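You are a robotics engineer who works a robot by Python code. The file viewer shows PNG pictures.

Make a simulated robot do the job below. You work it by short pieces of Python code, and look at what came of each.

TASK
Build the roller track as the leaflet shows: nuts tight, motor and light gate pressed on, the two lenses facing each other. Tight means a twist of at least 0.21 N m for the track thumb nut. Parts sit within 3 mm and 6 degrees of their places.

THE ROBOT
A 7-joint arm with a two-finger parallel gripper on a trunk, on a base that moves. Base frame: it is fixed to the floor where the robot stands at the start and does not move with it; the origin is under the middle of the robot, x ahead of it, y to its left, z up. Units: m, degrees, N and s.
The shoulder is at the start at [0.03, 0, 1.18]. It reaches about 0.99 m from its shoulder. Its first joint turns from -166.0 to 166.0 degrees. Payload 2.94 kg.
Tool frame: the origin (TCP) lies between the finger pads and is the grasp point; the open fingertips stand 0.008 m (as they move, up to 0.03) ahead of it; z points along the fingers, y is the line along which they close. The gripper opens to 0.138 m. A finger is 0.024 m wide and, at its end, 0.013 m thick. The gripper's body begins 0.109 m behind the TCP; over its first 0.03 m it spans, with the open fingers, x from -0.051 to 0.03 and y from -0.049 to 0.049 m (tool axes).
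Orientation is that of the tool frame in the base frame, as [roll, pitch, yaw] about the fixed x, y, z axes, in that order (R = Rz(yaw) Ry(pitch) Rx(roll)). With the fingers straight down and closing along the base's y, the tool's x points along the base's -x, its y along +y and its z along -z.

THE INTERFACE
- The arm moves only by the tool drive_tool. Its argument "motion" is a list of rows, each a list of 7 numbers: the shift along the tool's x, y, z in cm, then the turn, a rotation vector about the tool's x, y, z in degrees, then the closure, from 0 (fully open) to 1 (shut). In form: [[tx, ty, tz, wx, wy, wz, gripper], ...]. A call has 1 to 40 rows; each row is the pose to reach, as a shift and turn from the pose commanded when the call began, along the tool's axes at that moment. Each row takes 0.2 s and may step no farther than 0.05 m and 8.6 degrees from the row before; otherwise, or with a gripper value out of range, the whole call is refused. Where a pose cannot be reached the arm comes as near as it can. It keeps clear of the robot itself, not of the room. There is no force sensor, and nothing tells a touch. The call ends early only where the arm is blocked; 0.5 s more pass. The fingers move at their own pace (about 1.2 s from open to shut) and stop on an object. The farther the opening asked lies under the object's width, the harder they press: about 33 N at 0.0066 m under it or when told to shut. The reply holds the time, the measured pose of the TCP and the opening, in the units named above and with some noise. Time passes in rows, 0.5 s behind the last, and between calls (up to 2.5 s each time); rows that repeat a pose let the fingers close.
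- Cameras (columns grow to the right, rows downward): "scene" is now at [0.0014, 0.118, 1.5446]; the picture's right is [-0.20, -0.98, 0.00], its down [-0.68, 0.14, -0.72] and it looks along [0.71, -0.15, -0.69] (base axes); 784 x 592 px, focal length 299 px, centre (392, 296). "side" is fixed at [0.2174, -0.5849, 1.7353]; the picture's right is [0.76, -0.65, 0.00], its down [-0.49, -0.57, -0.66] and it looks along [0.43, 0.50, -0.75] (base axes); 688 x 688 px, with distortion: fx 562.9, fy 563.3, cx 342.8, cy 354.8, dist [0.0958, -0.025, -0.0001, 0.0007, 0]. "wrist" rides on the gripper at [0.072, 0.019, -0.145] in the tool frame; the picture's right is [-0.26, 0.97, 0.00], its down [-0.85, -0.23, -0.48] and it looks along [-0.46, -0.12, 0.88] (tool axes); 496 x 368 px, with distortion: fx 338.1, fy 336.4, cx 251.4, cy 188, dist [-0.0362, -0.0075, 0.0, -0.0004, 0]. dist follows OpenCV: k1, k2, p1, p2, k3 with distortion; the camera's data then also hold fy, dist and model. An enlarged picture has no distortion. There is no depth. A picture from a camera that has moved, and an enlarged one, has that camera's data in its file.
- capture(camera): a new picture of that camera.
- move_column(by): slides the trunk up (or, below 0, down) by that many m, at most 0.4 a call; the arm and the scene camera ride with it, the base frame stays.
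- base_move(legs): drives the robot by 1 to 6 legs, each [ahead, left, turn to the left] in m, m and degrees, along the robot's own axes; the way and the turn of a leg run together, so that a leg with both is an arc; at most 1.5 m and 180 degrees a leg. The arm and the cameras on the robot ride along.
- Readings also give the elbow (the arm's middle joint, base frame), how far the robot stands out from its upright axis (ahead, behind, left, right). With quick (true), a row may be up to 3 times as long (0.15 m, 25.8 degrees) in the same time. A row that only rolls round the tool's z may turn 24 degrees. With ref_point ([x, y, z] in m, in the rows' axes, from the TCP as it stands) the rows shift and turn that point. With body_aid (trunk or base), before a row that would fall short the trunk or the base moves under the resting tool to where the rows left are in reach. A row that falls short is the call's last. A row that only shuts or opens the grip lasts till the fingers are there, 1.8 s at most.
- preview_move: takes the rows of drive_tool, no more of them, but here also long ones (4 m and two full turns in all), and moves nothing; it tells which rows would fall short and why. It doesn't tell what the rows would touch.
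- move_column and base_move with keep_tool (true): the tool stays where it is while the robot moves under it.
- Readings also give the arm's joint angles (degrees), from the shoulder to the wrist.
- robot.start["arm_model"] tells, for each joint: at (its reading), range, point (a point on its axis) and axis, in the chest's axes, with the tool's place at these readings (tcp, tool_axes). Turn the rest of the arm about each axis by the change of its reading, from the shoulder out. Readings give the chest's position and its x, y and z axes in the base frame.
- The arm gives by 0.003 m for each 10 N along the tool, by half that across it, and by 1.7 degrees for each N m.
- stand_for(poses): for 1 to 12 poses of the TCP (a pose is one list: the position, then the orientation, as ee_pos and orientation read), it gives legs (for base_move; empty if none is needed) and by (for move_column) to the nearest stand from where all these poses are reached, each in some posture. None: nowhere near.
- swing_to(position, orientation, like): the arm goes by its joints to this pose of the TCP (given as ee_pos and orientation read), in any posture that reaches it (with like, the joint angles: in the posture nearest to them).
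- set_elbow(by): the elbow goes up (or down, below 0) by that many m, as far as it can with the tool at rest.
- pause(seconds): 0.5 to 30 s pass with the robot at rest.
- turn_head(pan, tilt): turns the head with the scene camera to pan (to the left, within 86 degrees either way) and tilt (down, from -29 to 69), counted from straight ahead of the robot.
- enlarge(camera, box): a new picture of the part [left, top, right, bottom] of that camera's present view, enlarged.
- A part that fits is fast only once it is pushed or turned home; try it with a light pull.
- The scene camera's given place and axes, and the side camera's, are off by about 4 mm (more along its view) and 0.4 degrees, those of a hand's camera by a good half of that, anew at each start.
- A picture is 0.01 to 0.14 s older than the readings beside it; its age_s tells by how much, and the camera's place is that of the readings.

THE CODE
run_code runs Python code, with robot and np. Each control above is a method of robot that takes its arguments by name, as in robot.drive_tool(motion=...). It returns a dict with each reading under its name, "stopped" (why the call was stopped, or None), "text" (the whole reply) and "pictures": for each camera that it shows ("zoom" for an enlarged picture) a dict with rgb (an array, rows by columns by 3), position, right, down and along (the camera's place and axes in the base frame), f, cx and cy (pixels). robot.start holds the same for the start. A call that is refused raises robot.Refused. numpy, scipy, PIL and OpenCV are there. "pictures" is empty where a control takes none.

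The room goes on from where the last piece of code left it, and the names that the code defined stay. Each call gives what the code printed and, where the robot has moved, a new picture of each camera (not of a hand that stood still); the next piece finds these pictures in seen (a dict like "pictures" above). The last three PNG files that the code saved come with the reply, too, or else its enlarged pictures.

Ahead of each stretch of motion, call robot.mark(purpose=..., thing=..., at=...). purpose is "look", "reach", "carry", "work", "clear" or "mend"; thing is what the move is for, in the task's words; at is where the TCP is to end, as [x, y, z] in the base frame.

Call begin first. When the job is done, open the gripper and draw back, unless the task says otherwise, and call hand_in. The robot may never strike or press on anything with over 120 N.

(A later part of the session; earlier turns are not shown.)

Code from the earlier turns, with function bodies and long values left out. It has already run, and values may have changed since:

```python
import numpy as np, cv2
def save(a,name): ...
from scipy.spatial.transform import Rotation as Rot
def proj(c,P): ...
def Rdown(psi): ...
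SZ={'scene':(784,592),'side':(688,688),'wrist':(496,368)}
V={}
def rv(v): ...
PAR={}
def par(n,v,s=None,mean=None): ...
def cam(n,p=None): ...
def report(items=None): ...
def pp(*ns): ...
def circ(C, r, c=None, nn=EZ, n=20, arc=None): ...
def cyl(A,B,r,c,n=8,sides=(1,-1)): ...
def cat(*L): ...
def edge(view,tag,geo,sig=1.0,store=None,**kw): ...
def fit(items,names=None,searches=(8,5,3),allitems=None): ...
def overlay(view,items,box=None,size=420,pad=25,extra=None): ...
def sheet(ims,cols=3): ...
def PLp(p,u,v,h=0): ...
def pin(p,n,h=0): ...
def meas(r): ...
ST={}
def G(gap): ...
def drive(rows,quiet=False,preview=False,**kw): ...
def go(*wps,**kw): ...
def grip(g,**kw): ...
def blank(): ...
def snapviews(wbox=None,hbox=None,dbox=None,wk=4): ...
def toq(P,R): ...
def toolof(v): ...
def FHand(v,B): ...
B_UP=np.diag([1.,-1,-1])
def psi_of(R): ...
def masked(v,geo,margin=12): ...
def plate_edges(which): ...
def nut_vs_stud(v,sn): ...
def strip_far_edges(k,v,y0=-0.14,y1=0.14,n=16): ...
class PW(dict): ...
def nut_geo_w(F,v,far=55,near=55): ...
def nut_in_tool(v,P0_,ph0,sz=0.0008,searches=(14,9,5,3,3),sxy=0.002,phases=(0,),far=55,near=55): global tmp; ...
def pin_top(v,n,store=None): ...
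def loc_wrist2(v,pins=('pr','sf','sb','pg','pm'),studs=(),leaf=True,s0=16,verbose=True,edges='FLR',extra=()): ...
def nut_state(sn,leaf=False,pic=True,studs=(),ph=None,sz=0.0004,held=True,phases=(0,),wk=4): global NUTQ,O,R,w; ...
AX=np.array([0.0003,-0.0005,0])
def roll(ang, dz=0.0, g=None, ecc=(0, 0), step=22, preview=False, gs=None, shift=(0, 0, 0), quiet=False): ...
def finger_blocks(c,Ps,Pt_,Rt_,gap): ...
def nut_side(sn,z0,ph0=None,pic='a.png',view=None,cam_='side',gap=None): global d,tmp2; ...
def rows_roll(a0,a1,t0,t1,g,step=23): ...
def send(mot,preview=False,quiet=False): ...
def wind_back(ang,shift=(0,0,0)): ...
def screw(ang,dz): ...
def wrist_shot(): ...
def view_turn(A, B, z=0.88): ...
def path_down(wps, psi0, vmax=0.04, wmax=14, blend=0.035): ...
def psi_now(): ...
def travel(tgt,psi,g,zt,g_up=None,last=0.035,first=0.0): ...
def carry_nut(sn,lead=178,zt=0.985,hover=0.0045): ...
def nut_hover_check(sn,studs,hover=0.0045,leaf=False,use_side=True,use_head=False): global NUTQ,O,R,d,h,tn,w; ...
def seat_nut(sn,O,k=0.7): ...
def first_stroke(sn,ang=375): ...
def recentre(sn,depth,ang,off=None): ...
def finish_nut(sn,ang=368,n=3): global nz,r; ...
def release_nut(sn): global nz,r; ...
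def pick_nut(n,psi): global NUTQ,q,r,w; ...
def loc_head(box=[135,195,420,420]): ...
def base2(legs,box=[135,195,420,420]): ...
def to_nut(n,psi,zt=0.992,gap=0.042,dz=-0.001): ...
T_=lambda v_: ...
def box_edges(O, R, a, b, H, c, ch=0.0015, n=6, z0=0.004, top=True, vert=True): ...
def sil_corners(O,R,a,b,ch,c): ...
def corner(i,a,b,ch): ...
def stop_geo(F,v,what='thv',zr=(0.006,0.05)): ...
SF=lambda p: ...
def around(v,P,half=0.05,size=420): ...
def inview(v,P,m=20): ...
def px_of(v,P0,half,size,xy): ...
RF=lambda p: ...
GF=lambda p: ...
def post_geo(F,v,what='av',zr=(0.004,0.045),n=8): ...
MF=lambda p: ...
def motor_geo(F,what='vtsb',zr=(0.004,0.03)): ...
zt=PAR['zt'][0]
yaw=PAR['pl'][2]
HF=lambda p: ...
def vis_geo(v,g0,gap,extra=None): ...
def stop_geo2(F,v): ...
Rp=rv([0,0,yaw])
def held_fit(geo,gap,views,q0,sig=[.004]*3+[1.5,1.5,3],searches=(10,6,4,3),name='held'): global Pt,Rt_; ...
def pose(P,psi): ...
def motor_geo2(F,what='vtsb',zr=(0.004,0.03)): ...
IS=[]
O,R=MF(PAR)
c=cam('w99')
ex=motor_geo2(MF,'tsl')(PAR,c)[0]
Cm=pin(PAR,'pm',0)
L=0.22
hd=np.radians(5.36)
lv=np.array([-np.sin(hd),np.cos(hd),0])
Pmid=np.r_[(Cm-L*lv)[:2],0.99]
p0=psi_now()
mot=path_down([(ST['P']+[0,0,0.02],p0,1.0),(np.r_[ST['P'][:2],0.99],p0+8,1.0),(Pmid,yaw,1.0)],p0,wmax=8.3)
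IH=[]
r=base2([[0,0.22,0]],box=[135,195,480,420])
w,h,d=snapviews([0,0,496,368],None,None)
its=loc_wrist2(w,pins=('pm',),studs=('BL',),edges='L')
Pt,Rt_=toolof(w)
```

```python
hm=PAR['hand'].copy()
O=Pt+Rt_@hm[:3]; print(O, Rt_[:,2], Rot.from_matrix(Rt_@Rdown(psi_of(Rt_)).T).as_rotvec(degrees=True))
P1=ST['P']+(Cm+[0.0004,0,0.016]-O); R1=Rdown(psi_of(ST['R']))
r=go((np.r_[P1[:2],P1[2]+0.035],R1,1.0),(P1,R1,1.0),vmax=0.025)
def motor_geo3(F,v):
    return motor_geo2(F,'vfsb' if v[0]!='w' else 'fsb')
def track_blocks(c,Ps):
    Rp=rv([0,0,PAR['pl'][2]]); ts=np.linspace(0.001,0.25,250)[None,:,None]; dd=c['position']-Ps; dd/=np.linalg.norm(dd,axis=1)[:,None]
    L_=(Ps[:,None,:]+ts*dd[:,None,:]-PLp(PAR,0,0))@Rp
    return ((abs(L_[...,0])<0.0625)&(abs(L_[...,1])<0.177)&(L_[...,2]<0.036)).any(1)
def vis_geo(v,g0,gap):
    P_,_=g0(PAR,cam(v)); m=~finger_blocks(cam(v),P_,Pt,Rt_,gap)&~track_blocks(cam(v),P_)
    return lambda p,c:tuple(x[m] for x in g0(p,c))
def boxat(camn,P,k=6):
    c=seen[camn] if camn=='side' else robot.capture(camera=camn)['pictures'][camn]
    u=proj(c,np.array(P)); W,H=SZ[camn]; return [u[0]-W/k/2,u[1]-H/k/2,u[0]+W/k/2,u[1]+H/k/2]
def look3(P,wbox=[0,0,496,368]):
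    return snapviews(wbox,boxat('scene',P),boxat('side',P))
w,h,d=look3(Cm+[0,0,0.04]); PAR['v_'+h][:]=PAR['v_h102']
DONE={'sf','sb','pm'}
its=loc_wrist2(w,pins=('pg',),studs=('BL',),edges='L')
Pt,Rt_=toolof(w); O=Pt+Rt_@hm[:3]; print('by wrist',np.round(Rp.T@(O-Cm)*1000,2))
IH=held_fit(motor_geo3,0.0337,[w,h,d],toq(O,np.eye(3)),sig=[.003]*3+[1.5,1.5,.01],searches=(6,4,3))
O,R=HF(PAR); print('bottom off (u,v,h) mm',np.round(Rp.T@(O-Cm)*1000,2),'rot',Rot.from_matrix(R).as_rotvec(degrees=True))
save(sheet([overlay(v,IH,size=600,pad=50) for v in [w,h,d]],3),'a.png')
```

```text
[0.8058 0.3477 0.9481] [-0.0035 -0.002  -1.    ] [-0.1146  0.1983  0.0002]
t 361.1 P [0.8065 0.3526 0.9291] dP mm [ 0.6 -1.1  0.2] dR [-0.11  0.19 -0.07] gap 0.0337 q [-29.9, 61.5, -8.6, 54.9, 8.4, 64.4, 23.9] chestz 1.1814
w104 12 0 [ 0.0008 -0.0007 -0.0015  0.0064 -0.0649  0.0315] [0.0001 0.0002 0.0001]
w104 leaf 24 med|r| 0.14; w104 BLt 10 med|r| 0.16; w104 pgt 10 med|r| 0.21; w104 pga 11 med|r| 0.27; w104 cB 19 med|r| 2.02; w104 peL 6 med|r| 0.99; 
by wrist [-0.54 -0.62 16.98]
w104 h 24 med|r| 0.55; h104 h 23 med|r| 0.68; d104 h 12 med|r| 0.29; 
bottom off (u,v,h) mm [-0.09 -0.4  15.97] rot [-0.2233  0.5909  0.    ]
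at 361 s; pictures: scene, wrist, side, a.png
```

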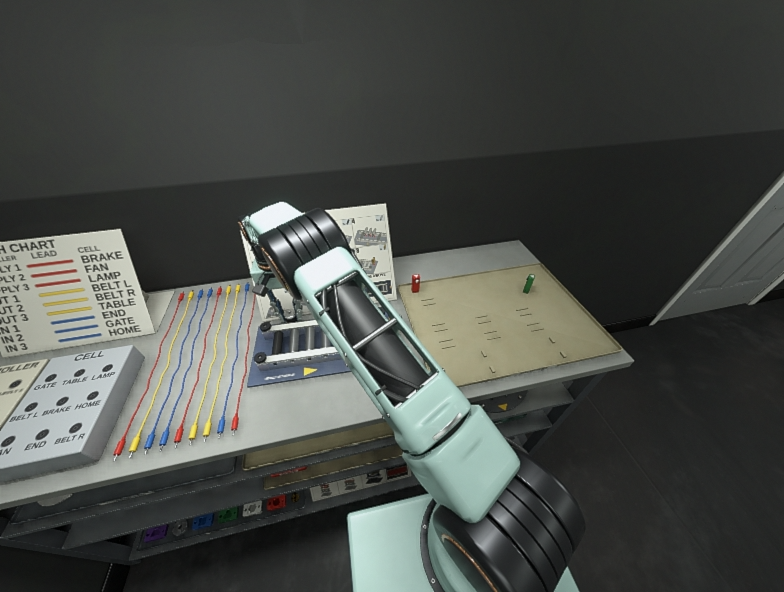

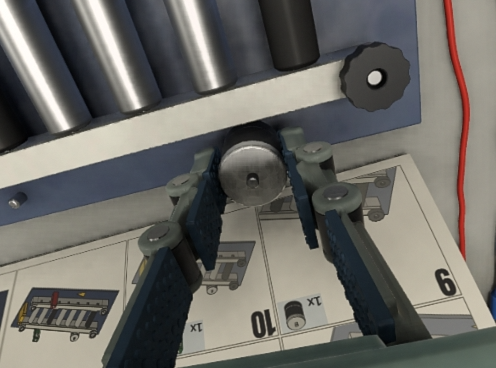

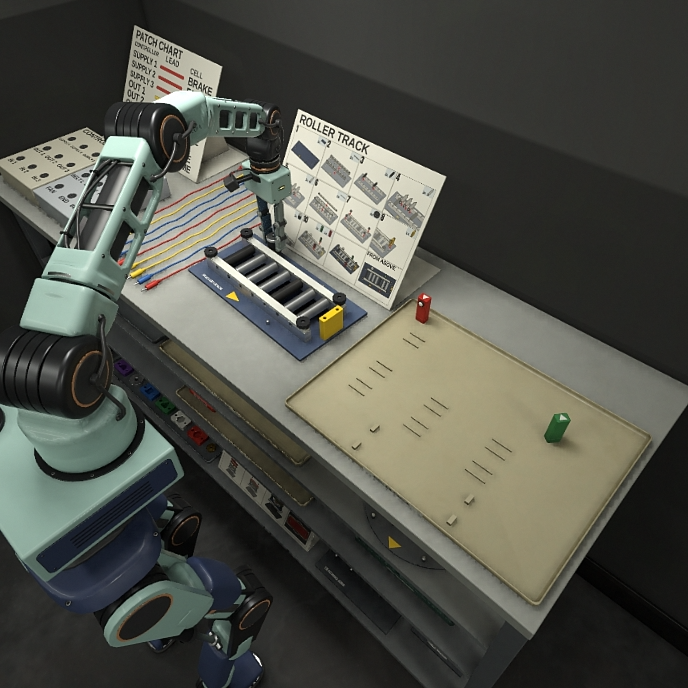

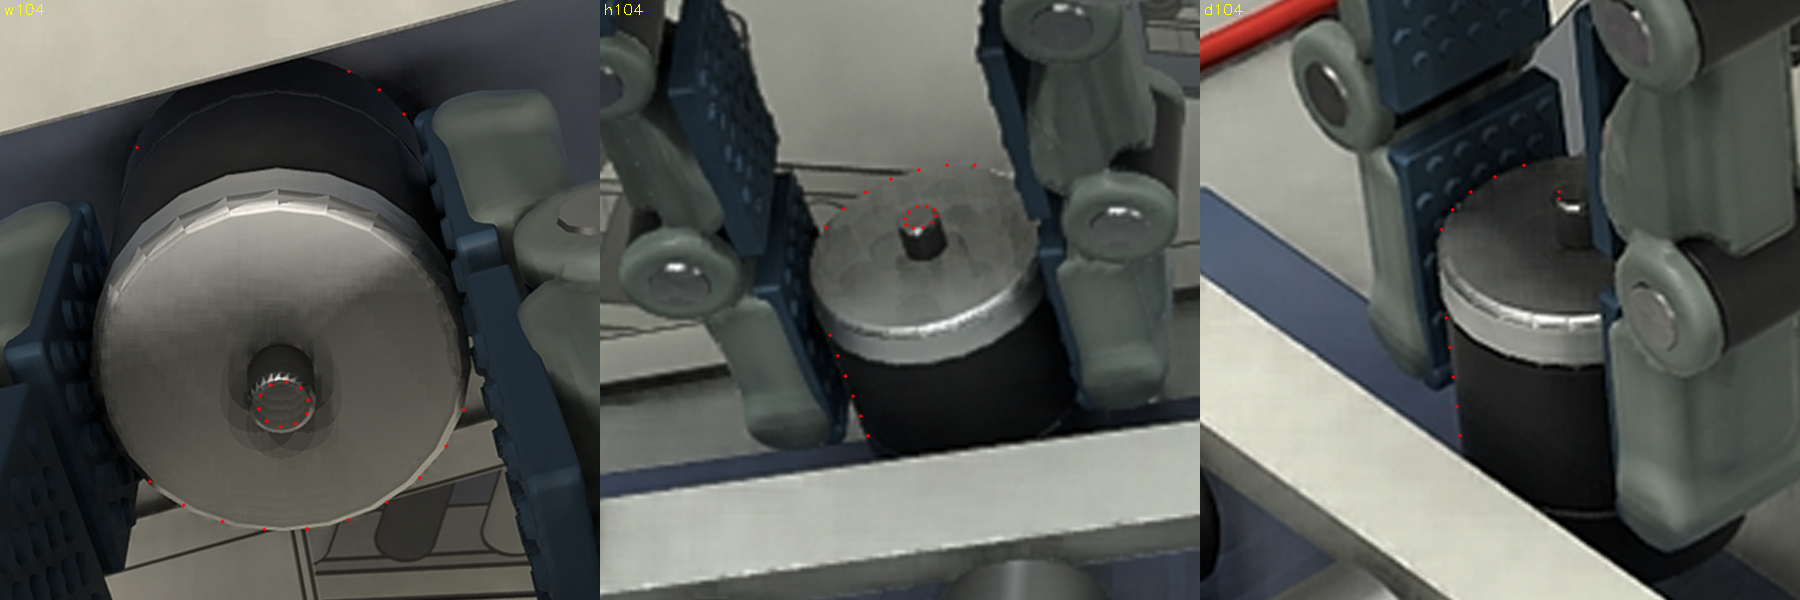

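```python
P0=ST['P']+[0.0002,0.0003,0]; R1=ST['R']; Pseat=P0+[0,0,-0.0163]
r=drive([(P0+[0,0,-z],R1,1.0) for z in (0.003,0.006,0.009,0.012,0.0145,0.0163)])
def motor_geo3(F,v):
    if v[0]=='w': return motor_geo2(F,'fs')
    g1=motor_geo2(F,'vfs',zr=(0.014,0.032))
    def g(p,c):
        O,R=F(p); z=R[:,2]; return cat(g1(p,c),circ(O+z*p['caph'][0],p['motd'][0],c,nn=z,n=11,arc=(0,65)))
    return g
par('caph',[0.0354],[.001])
IM2=[]; 
for v in ['d0','d37','d90','h90']: edge(v,'cap',lambda p,c:circ(MF(p)[0]+[0,0,p['caph'][0]],p['motd'][0],c,n=11,arc=(0,55)),store=IM2)
fit(IM2,['caph'],(4,3)); pp('caph')
def motor_check(h0,lbl=''):
    global Pt,Rt_,O,R
    w,h,d=look3(Cm+[0,0,0.03]); PAR['v_'+h][:]=PAR['v_h102']
    loc_wrist2(w,pins=('pg',),studs=('BL',),edges='L',verbose=False); Pt,Rt_=toolof(w)
    par('hand',hm,[.002,.002,.004,1.5,1.5,.01]); I_=[]; edge(w,'m',motor_geo2(FHand(w,B_UP),'fs'),store=I_); fit(I_,['hand'],(10,6,4,3))
    print('tool z',round(Pt[2],4),'cmd z',round(ST['P'][2],4),'hand',PAR['hand'][:5],'by wrist',np.round(Rp.T@(Pt+Rt_@PAR['hand'][:3]-Cm)*1000,2))
    O=Pt+Rt_@PAR['hand'][:3]
    IH=held_fit(motor_geo3,0.0337,[w,h,d],toq(O,np.eye(3)),sig=[.002,.002,.004]+[1.,1.,.01],searches=(8,6,4,3))
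    O,R=HF(PAR); print(lbl,'bottom off (u,v,h) mm',np.round(Rp.T@(O-Cm)*1000,2),'rot',Rot.from_matrix(R).as_rotvec(degrees=True))
    save(sheet([overlay(v,IH,size=600,pad=50) for v in [w,h,d]],3),'a.png'); return w,h,d
vs1=motor_check(0)
```

```text
t 362.5 P [0.8076 0.3549 0.9129] dP mm [1.5 0.9 0.3] dR [-0.22  0.29 -0.06] gap 0.0337 q [-29.9, 63.1, -8.5, 54.3, 8.4, 63.5, 24.0] chestz 1.1815
caph [0.0341] +- [0.0001]
tool z 0.9143 cmd z 0.9126 hand [-0.0004 -0.001   0.0433  0.951   0.0804] by wrist [ 1.08 -0.38 -0.07]
w105 h 20 med|r| 0.42; h105 h 31 med|r| 0.33; d105 h 12 med|r| 0.17; 
 bottom off (u,v,h) mm [ 0.77 -0.    0.94] rot [-0.7993 -0.1561 -0.    ]
at 363 s; pictures: scene, wrist, side, a.png
```

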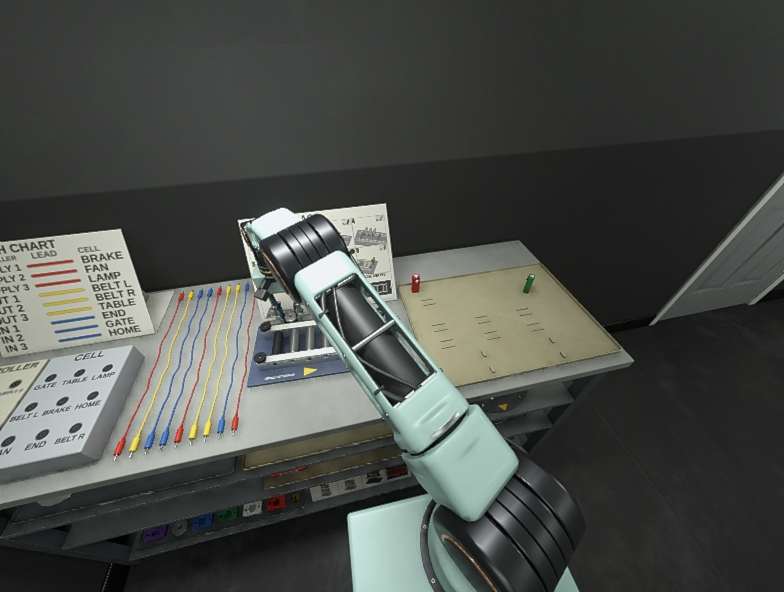

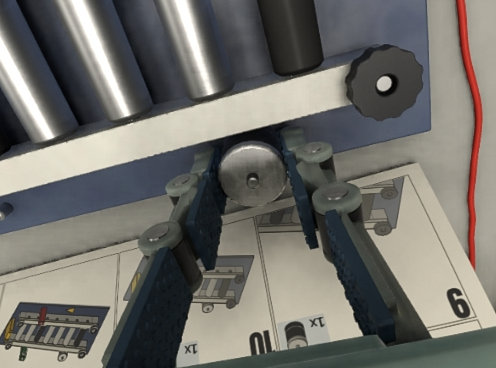

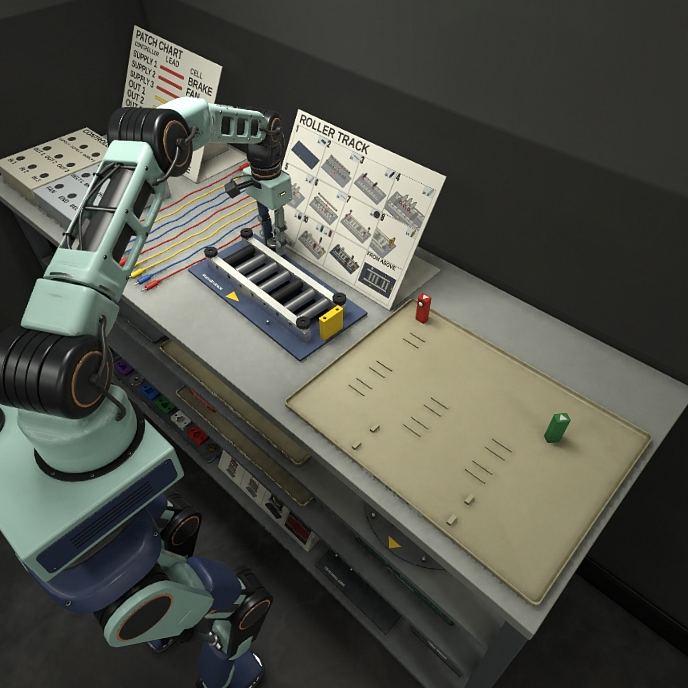

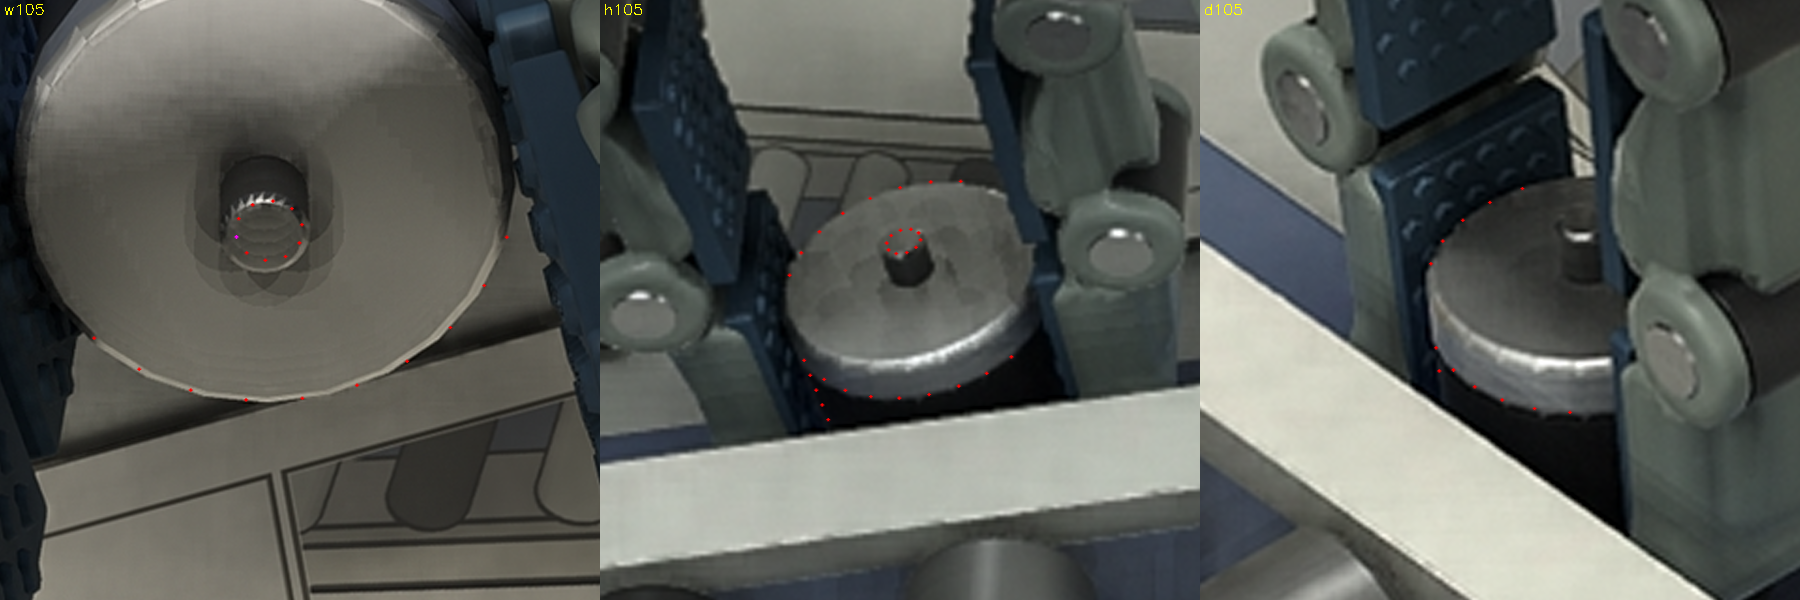

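```python
def height_only(geo,gap,views,C,yawdeg,h0,sig=0.00015,searches=(8,6,4,3)):
    IH=held_fit(geo,gap,views,toq(C+[0,0,h0],rv([0,0,yawdeg])),sig=[sig,sig,.005,.15,.15,.01 if yawdeg==0 else 3],searches=searches)
    O,R=HF(PAR); print('height-only: off',np.round(Rp.T@(O-C)*1000,2),'rot',np.round(PAR['held'][3:],2)); return IH
height_only(motor_geo3,0.0337,list(vs1[1:]),Cm,0,0.001)
robot.mark(purpose='work',thing='motor',at=[round(float(x),4) for x in Pseat])
r=drive([(Pseat+[0,0,-z],R1,1.0) for z in (0.003,0.006,0.008,0.010)])
vs2=motor_check(0); height_only(motor_geo3,0.0337,list(vs2[1:]),Cm,0,0.0);
```

```text
h105 h 31 med|r| 0.47; d105 h 15 med|r| 0.42; 
height-only: off [0.11 0.12 1.36] rot [-0.14  0.06  0.  ]
t 363.5 P [0.805  0.3531 0.913 ] dP mm [-1.1 -0.9 10.4] dR [-0.11  0.09 -0.07] gap 0.0337 q [-29.8, 63.5, -8.4, 54.1, 8.4, 63.2, 24.0] chestz 1.182
tool z 0.9129 cmd z 0.9026 hand [-0.001  -0.0011  0.0441  1.0284 -0.4571] by wrist [ 1.58 -0.63 -2.29]
w106 h 20 med|r| 0.61; h106 h 30 med|r| 0.37; d106 h 12 med|r| 0.13; 
 bottom off (u,v,h) mm [ 0.45 -0.22 -0.34] rot [-0.6441 -0.4227  0.    ]
h106 h 30 med|r| 0.35; d106 h 13 med|r| 0.16; 
height-only: off [ 0.03  0.09 -0.3 ] rot [-0.09 -0.01  0.  ]
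at 364 s; pictures: scene, wrist, side, a.png
```

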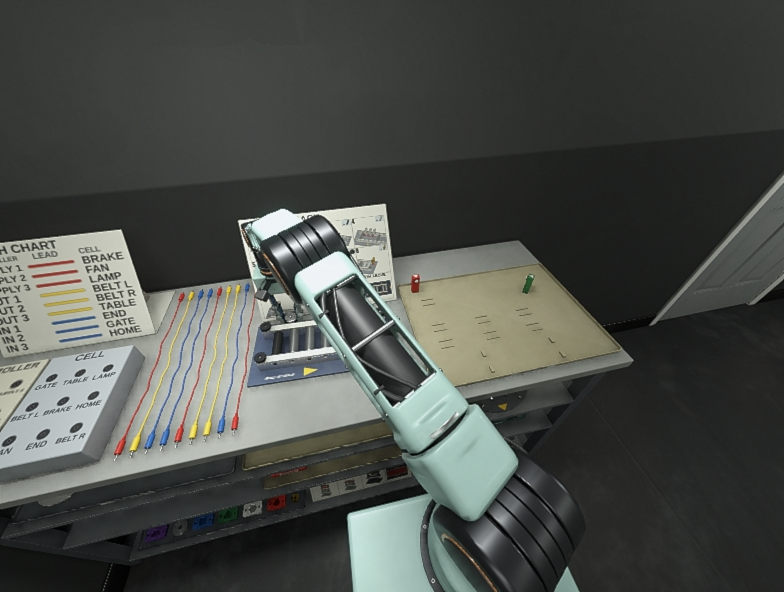

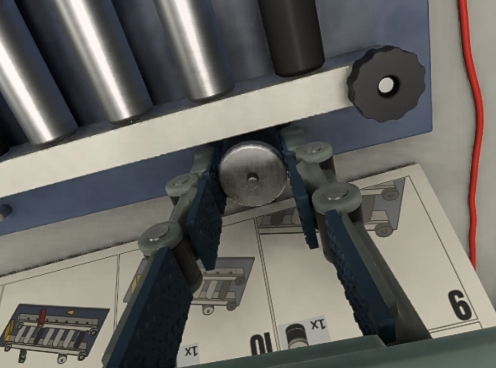

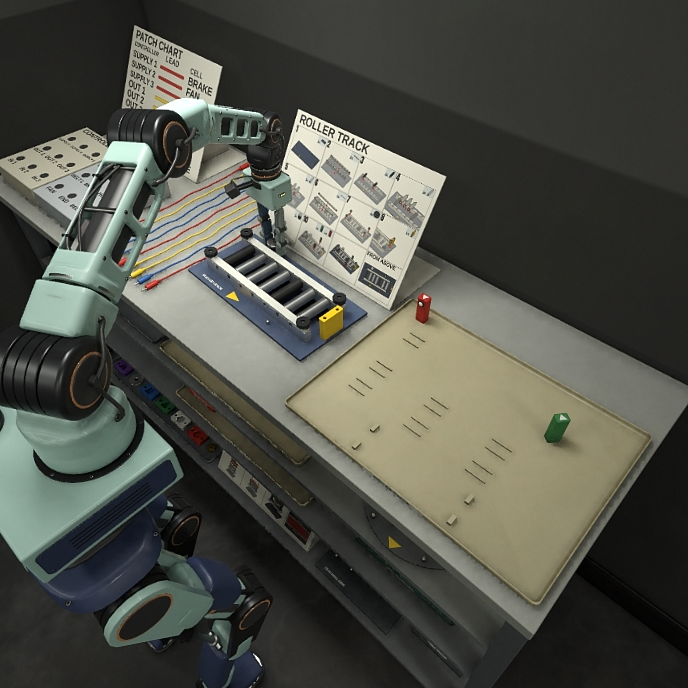

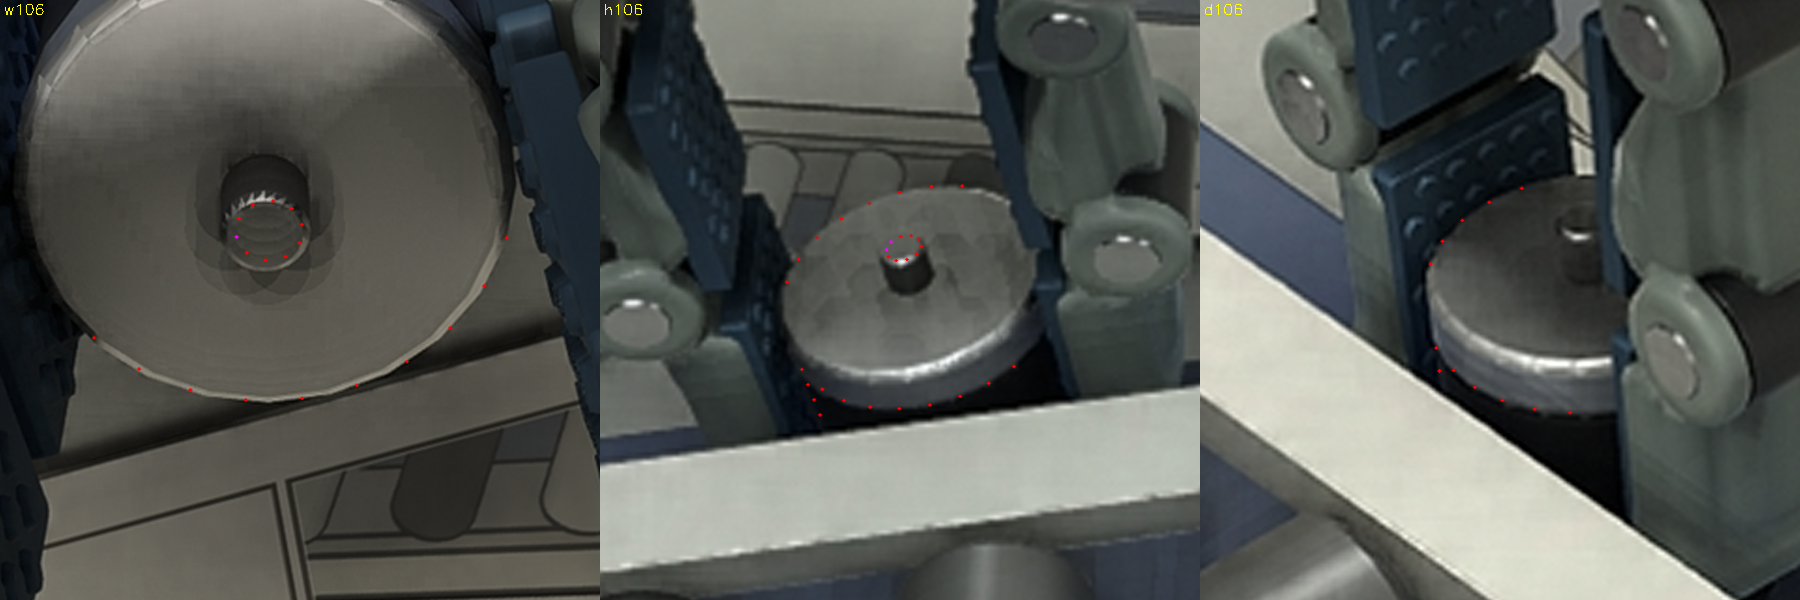

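```python
r=drive([(Pseat+[0,0,z],R1,1.0) for z in (-0.006,-0.002,0.0005,0.0022)])
vs3=motor_check(0); height_only(motor_geo3,0.0337,list(vs3[1:]),Cm,0,0.0);
```

```text
t 364.6 P [0.805  0.3531 0.913 ] dP mm [-1.1 -0.9 -1.8] dR [-0.11  0.09 -0.07] gap 0.0337 q [-29.8, 62.8, -8.4, 55.1, 8.4, 62.8, 23.9] chestz 1.1809
tool z 0.9129 cmd z 0.9148 hand [-0.001  -0.001   0.0441  0.9723 -0.4581] by wrist [ 1.54 -0.59 -2.26]
w107 h 20 med|r| 0.75; h107 h 30 med|r| 0.27; d107 h 12 med|r| 0.13; 
 bottom off (u,v,h) mm [ 0.47 -0.23 -0.39] rot [-0.6392 -0.4329  0.    ]
h107 h 30 med|r| 0.36; d107 h 13 med|r| 0.22; 
height-only: off [ 0.02  0.09 -0.34] rot [-0.08 -0.01  0.  ]
at 365 s; pictures: scene, wrist, side, a.png
```

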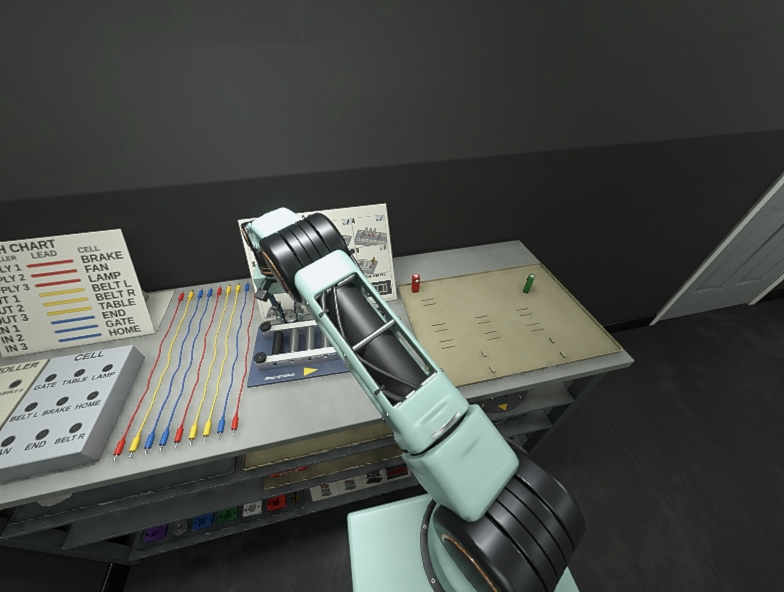

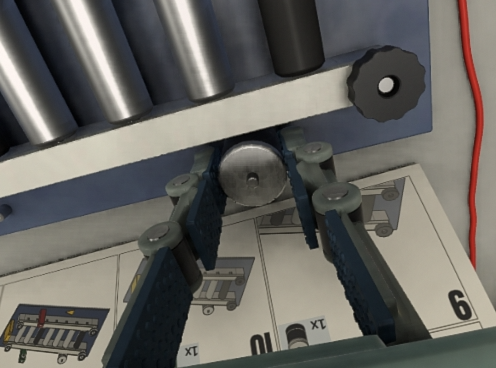

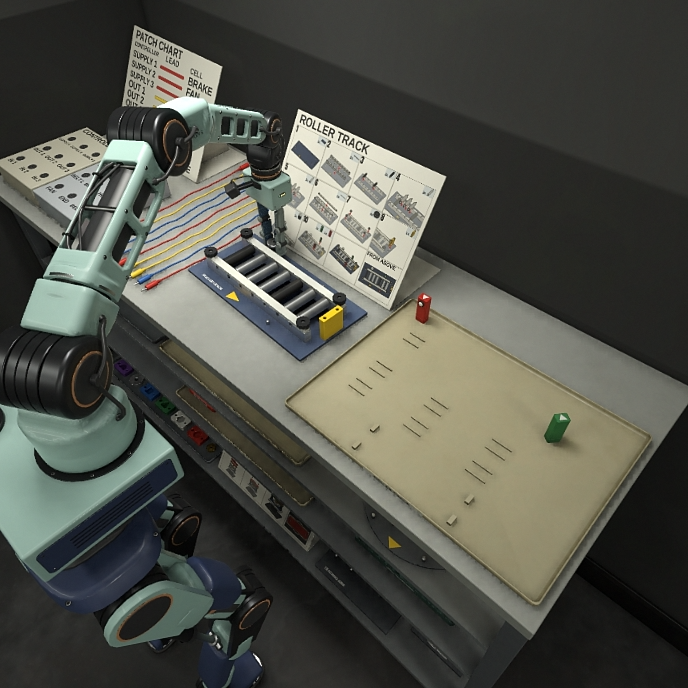

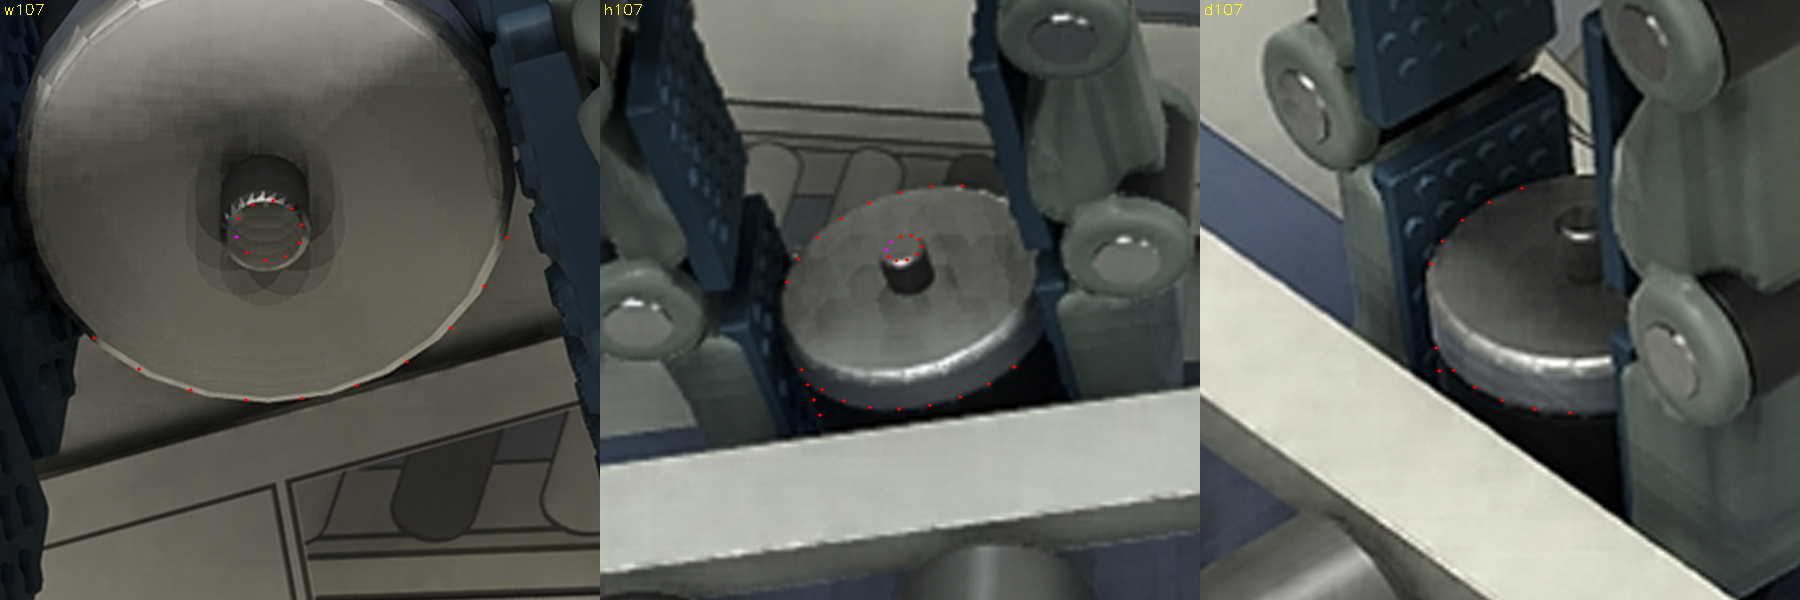

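```python
r=drive([(Pseat+[0,0,0.0035],R1,1.0)])
vs4=motor_check(0); height_only(motor_geo3,0.0337,list(vs4[1:]),Cm,0,0.0); blank()
```

```text
t 365.0 P [0.805  0.3532 0.913 ] dP mm [-1.1 -0.8 -3.1] dR [-0.11  0.19 -0.07] gap 0.0337 q [-29.8, 62.8, -8.4, 55.0, 8.4, 62.9, 23.9] chestz 1.181
tool z 0.9129 cmd z 0.9161 hand [-0.001  -0.001   0.044   1.0229 -0.5798] by wrist [ 1.55 -0.62 -2.17]
w108 h 20 med|r| 0.40; h108 h 30 med|r| 0.33; d108 h 12 med|r| 0.15; 
 bottom off (u,v,h) mm [ 0.5  -0.21 -0.38] rot [-0.6768 -0.4799 -0.    ]
h108 h 30 med|r| 0.35; d108 h 13 med|r| 0.24; 
height-only: off [ 0.03  0.11 -0.35] rot [-0.1  -0.01  0.  ]
at 365 s; pictures: scene, wrist, side, a.png, z.png
```

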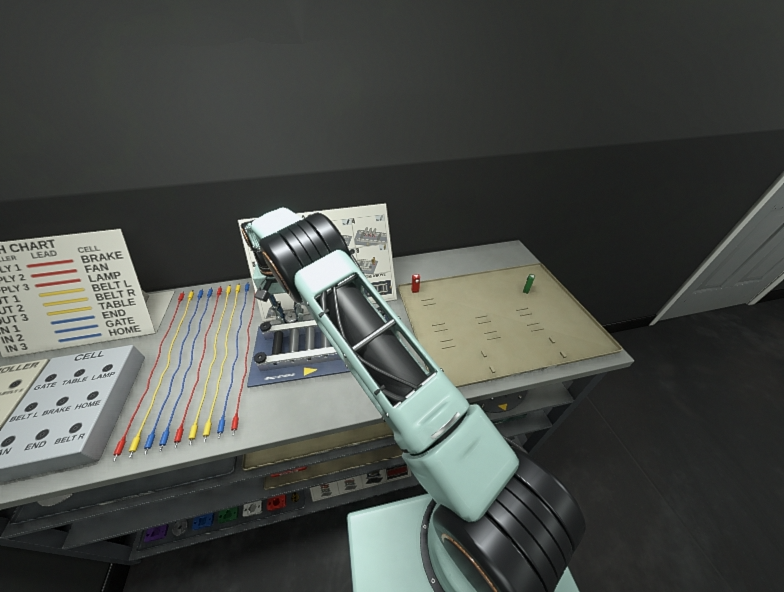

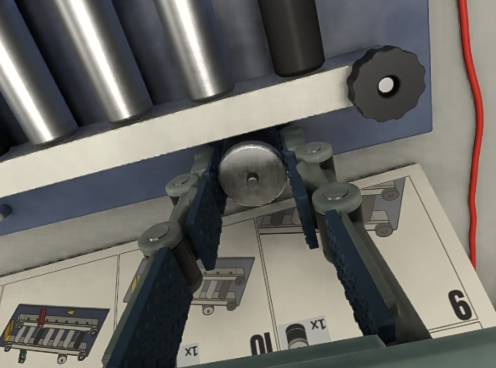

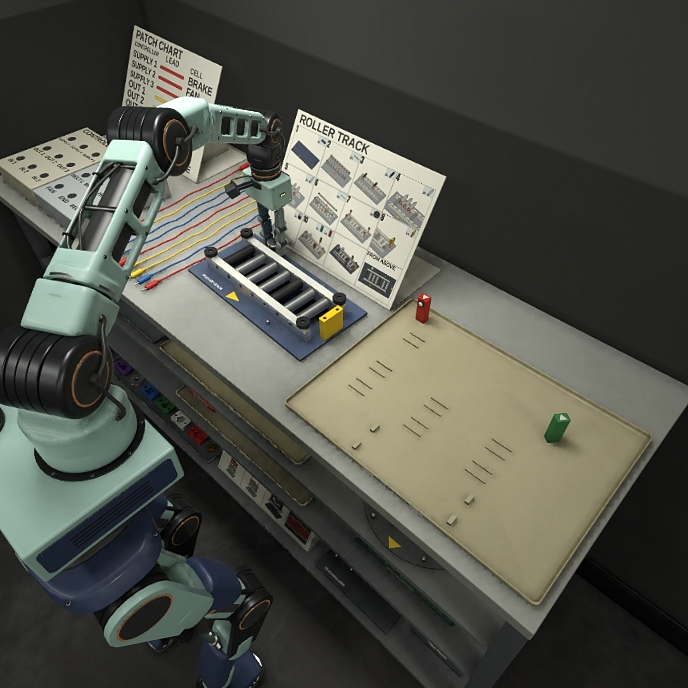

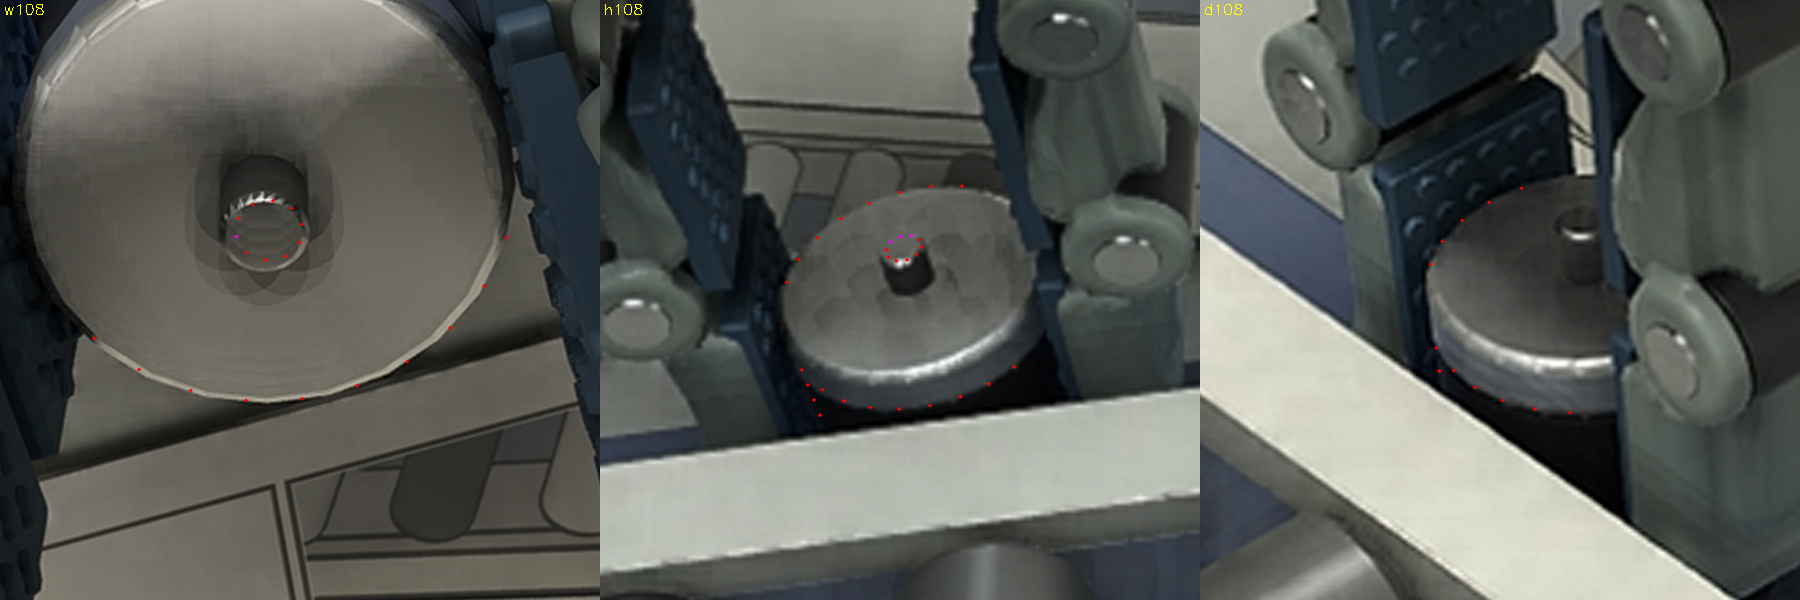

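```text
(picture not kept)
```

```python
robot.mark(purpose='clear',thing='motor',at=[round(float(x),4) for x in ST['P']+[0,0,0.06]])
r=grip(G(0.05))
tg=np.r_[PAR['green'][:2],zt+0.040+0.0275]; psg=PAR['green'][2]-180
robot.mark(purpose='reach',thing='green light gate post',at=[round(float(x),4) for x in tg])
hd=np.radians(5.2); lv=np.array([-np.sin(hd),np.cos(hd),0]); L=0.17
Pmid=np.r_[(tg+L*lv)[:2],0.99]; p0=psi_now()
mot=path_down([(ST['P']+[0,0,0.04],p0,ST['g']),(np.r_[ST['P'][:2],0.99],p0-3,ST['g']),(Pmid,psg,G(0.048))],p0,wmax=8.3); print(len(mot))
print(send(mot,preview=True)[:600])
r=send(mot)
r=base2([[0,-L,0]],box=[135,195,480,420])
print(ST['P'],psi_of(ST['R']),meas(r)[0],r['robot x, y, heading'],tg)
blank()
```

```text
t 365.8 P [0.8064 0.3538 0.9153] dP mm [ 0.3 -0.2 -0.8] dR [-0.01  0.2  -0.07] gap 0.0498 q [-29.8, 62.8, -8.4, 54.5, 8.4, 63.3, 23.9] chestz 1.1811
19
every row is in reach
t 370.0 P [ 0.8567 -0.228   0.9898] dP mm [-2.3 -1.4 -0.2] dR [ 0.11  0.53 -0.13] gap 0.0483 q [11.9, 61.3, -35.0, 52.2, 31.3, 74.6, 89.1]
h109 90 7 [-0.      0.0001 -0.0002 -0.0002 -0.0062  0.0028] [0.0004 0.0005 0.0002 0.0321 0.0281 0.0148]
t 372.0 stop None P [ 0.8733 -0.3988  0.9893] o [-179.6, 0.2, 56.4] gap 0.0483 
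 q [11.8, 61.1, -35.0, 52.5, 31.2, 74.4, 89.0] base [0.2279, -0.1618, 5.1] chest [0.2266, -0.1639, 1.1806]
h110 90 7 [-0.001  -0.     -0.0001 -0.0086 -0.0187 -0.0043] [0.0004 0.0005 0.0003 0.0291 0.0275 0.0157]
turn -0.060 by head [ 0.8747 -0.3981  0.99  ] by reading [ 0.8756 -0.3974  0.9895]
[ 0.875  -0.3979  0.99  ] -123.63085287410726 [ 0.8733 -0.3988  0.9893] [0.2279, -0.1618, 5.1] [ 0.8744 -0.3959  0.9329]
at 372 s; pictures: scene, wrist, side, z.png
```

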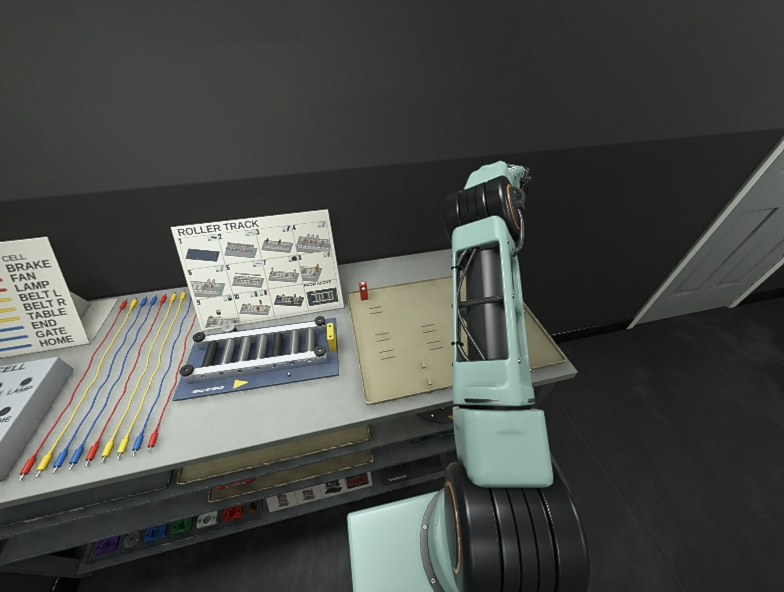

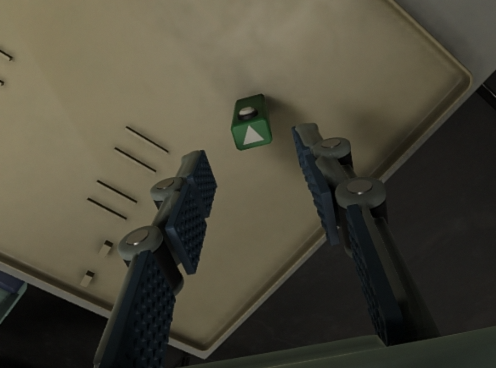

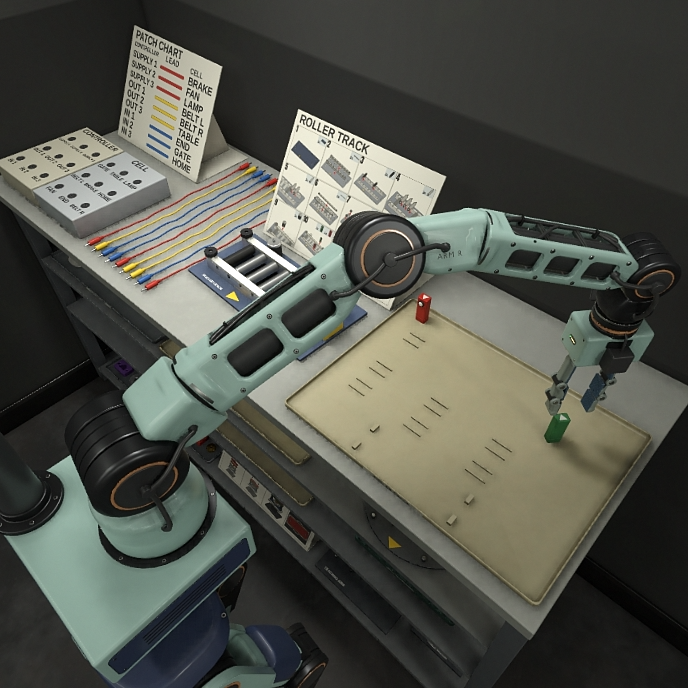

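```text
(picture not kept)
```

```python
w,h,d=snapviews([190,70,314,162],None,None)
par('v_'+w,np.zeros(6),[.003,.003,.001]+[.1]*3)
IS=[]; edge(w,'a',post_geo(GF,w,'a'),store=IS); edge(w,'v',post_geo(GF,w,'vb',zr=(0.004,0.058)),store=IS)
for it in IS: it['c']=6
fit(IS,['v_'+w],(16,12,8))
for it in IS: it['c']=1.5
g_old=PAR['green'].copy(); par('green',g_old,[1e-5,1e-5,1.0])
fit(IS,['v_'+w,'green'],(5,3)); pp('v_'+w,'green'); report(IS)
Pt,Rt_=toolof(w); O,R=GF(PAR); print('tool',Pt,psi_of(Rt_),'cmd',ST['P']); print('post in tool',Rt_.T@(O-Pt)-AX)
save(overlay(w,IS,size=600),'a.png')
```

```text
v_w111 [-0.0004 -0.0023 -0.0001 -0.0023 -0.0084  0.002 ] +- [0.0003 0.0003 0.0006 0.077  0.0786 0.094 ]
green [ 0.8744 -0.3959 56.9419] +- [0.     0.     0.4619]
w111 a 18 med|r| 0.65; w111 v 21 med|r| 0.21; 
tool [ 0.8737 -0.3983  0.9892] -123.6499260453338 cmd [ 0.875  -0.3979  0.99  ]
post in tool [0.0026 0.0005 0.1238]
at 372 s; pictures: a.png
```

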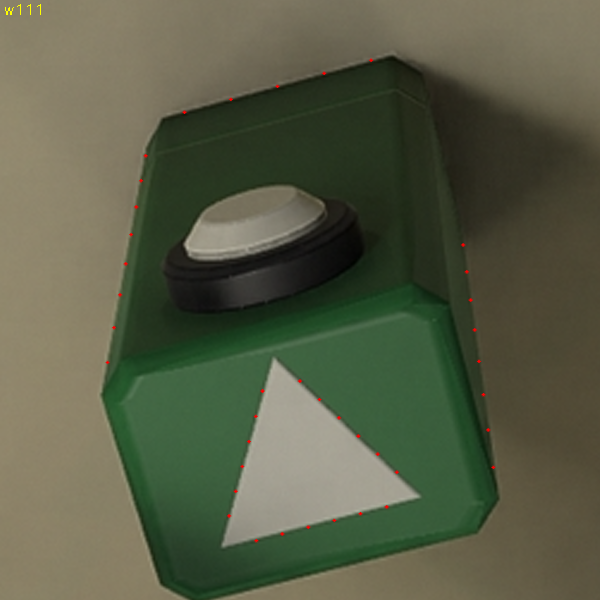

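```python
R1=Rdown(PAR['green'][2]-180)
P1=ST['P']+(tg-Pt-R1@AX)*[0.8,0.8,1]
r=go((np.r_[P1[:2],P1[2]+0.03],R1,ST['g']),(P1,R1,G(0.044)),vmax=0.025)
w,h,d=snapviews([170,90,330,240],None,None)
B_PG=np.array([[1.,0,0],[0,-1,0],[0,0,-1]])  # post x (lens) along tool +x
def post_hand(w,B,q0,searches=(14,8,5,3),what='vb'):
    par('hand',q0,[.003,.003,.0015,.7,.7,2]); I_=[]; F_=FHand(w,B)
    edge(w,'a',post_geo(F_,w,'a'),store=I_); edge(w,'v',post_geo(F_,w,what,zr=(0.004,0.036)),store=I_)
    for it in I_: it['c']=6
    fit(I_,['hand'],searches[:2])
    for it in I_: it['c']=1.5
    fit(I_,['hand'],searches[2:]); pp('hand'); report(I_); return I_
I_=post_hand(w,B_PG,[0.0003,-0.0005,0.0675,0,0,0])
save(overlay(w,I_,size=600,pad=60),'a.png')
```

```text
t 373.3 P [ 0.8751 -0.3965  0.9346] dP mm [-0.6 -0.1  0.9] dR [-0.01  0.36  0.36] gap 0.0449 q [11.9, 65.0, -33.4, 54.0, 32.1, 69.0, 87.7] chestz 1.1801
hand [ 0.0011 -0.0007  0.0685 -0.4375  0.3451 -0.0367] +- [0.0002 0.0001 0.0006 0.0817 0.1348 0.4403]
w112 a 18 med|r| 0.78; w112 v 21 med|r| 0.27;
at 373 s; pictures: scene, wrist, side, a.png
```

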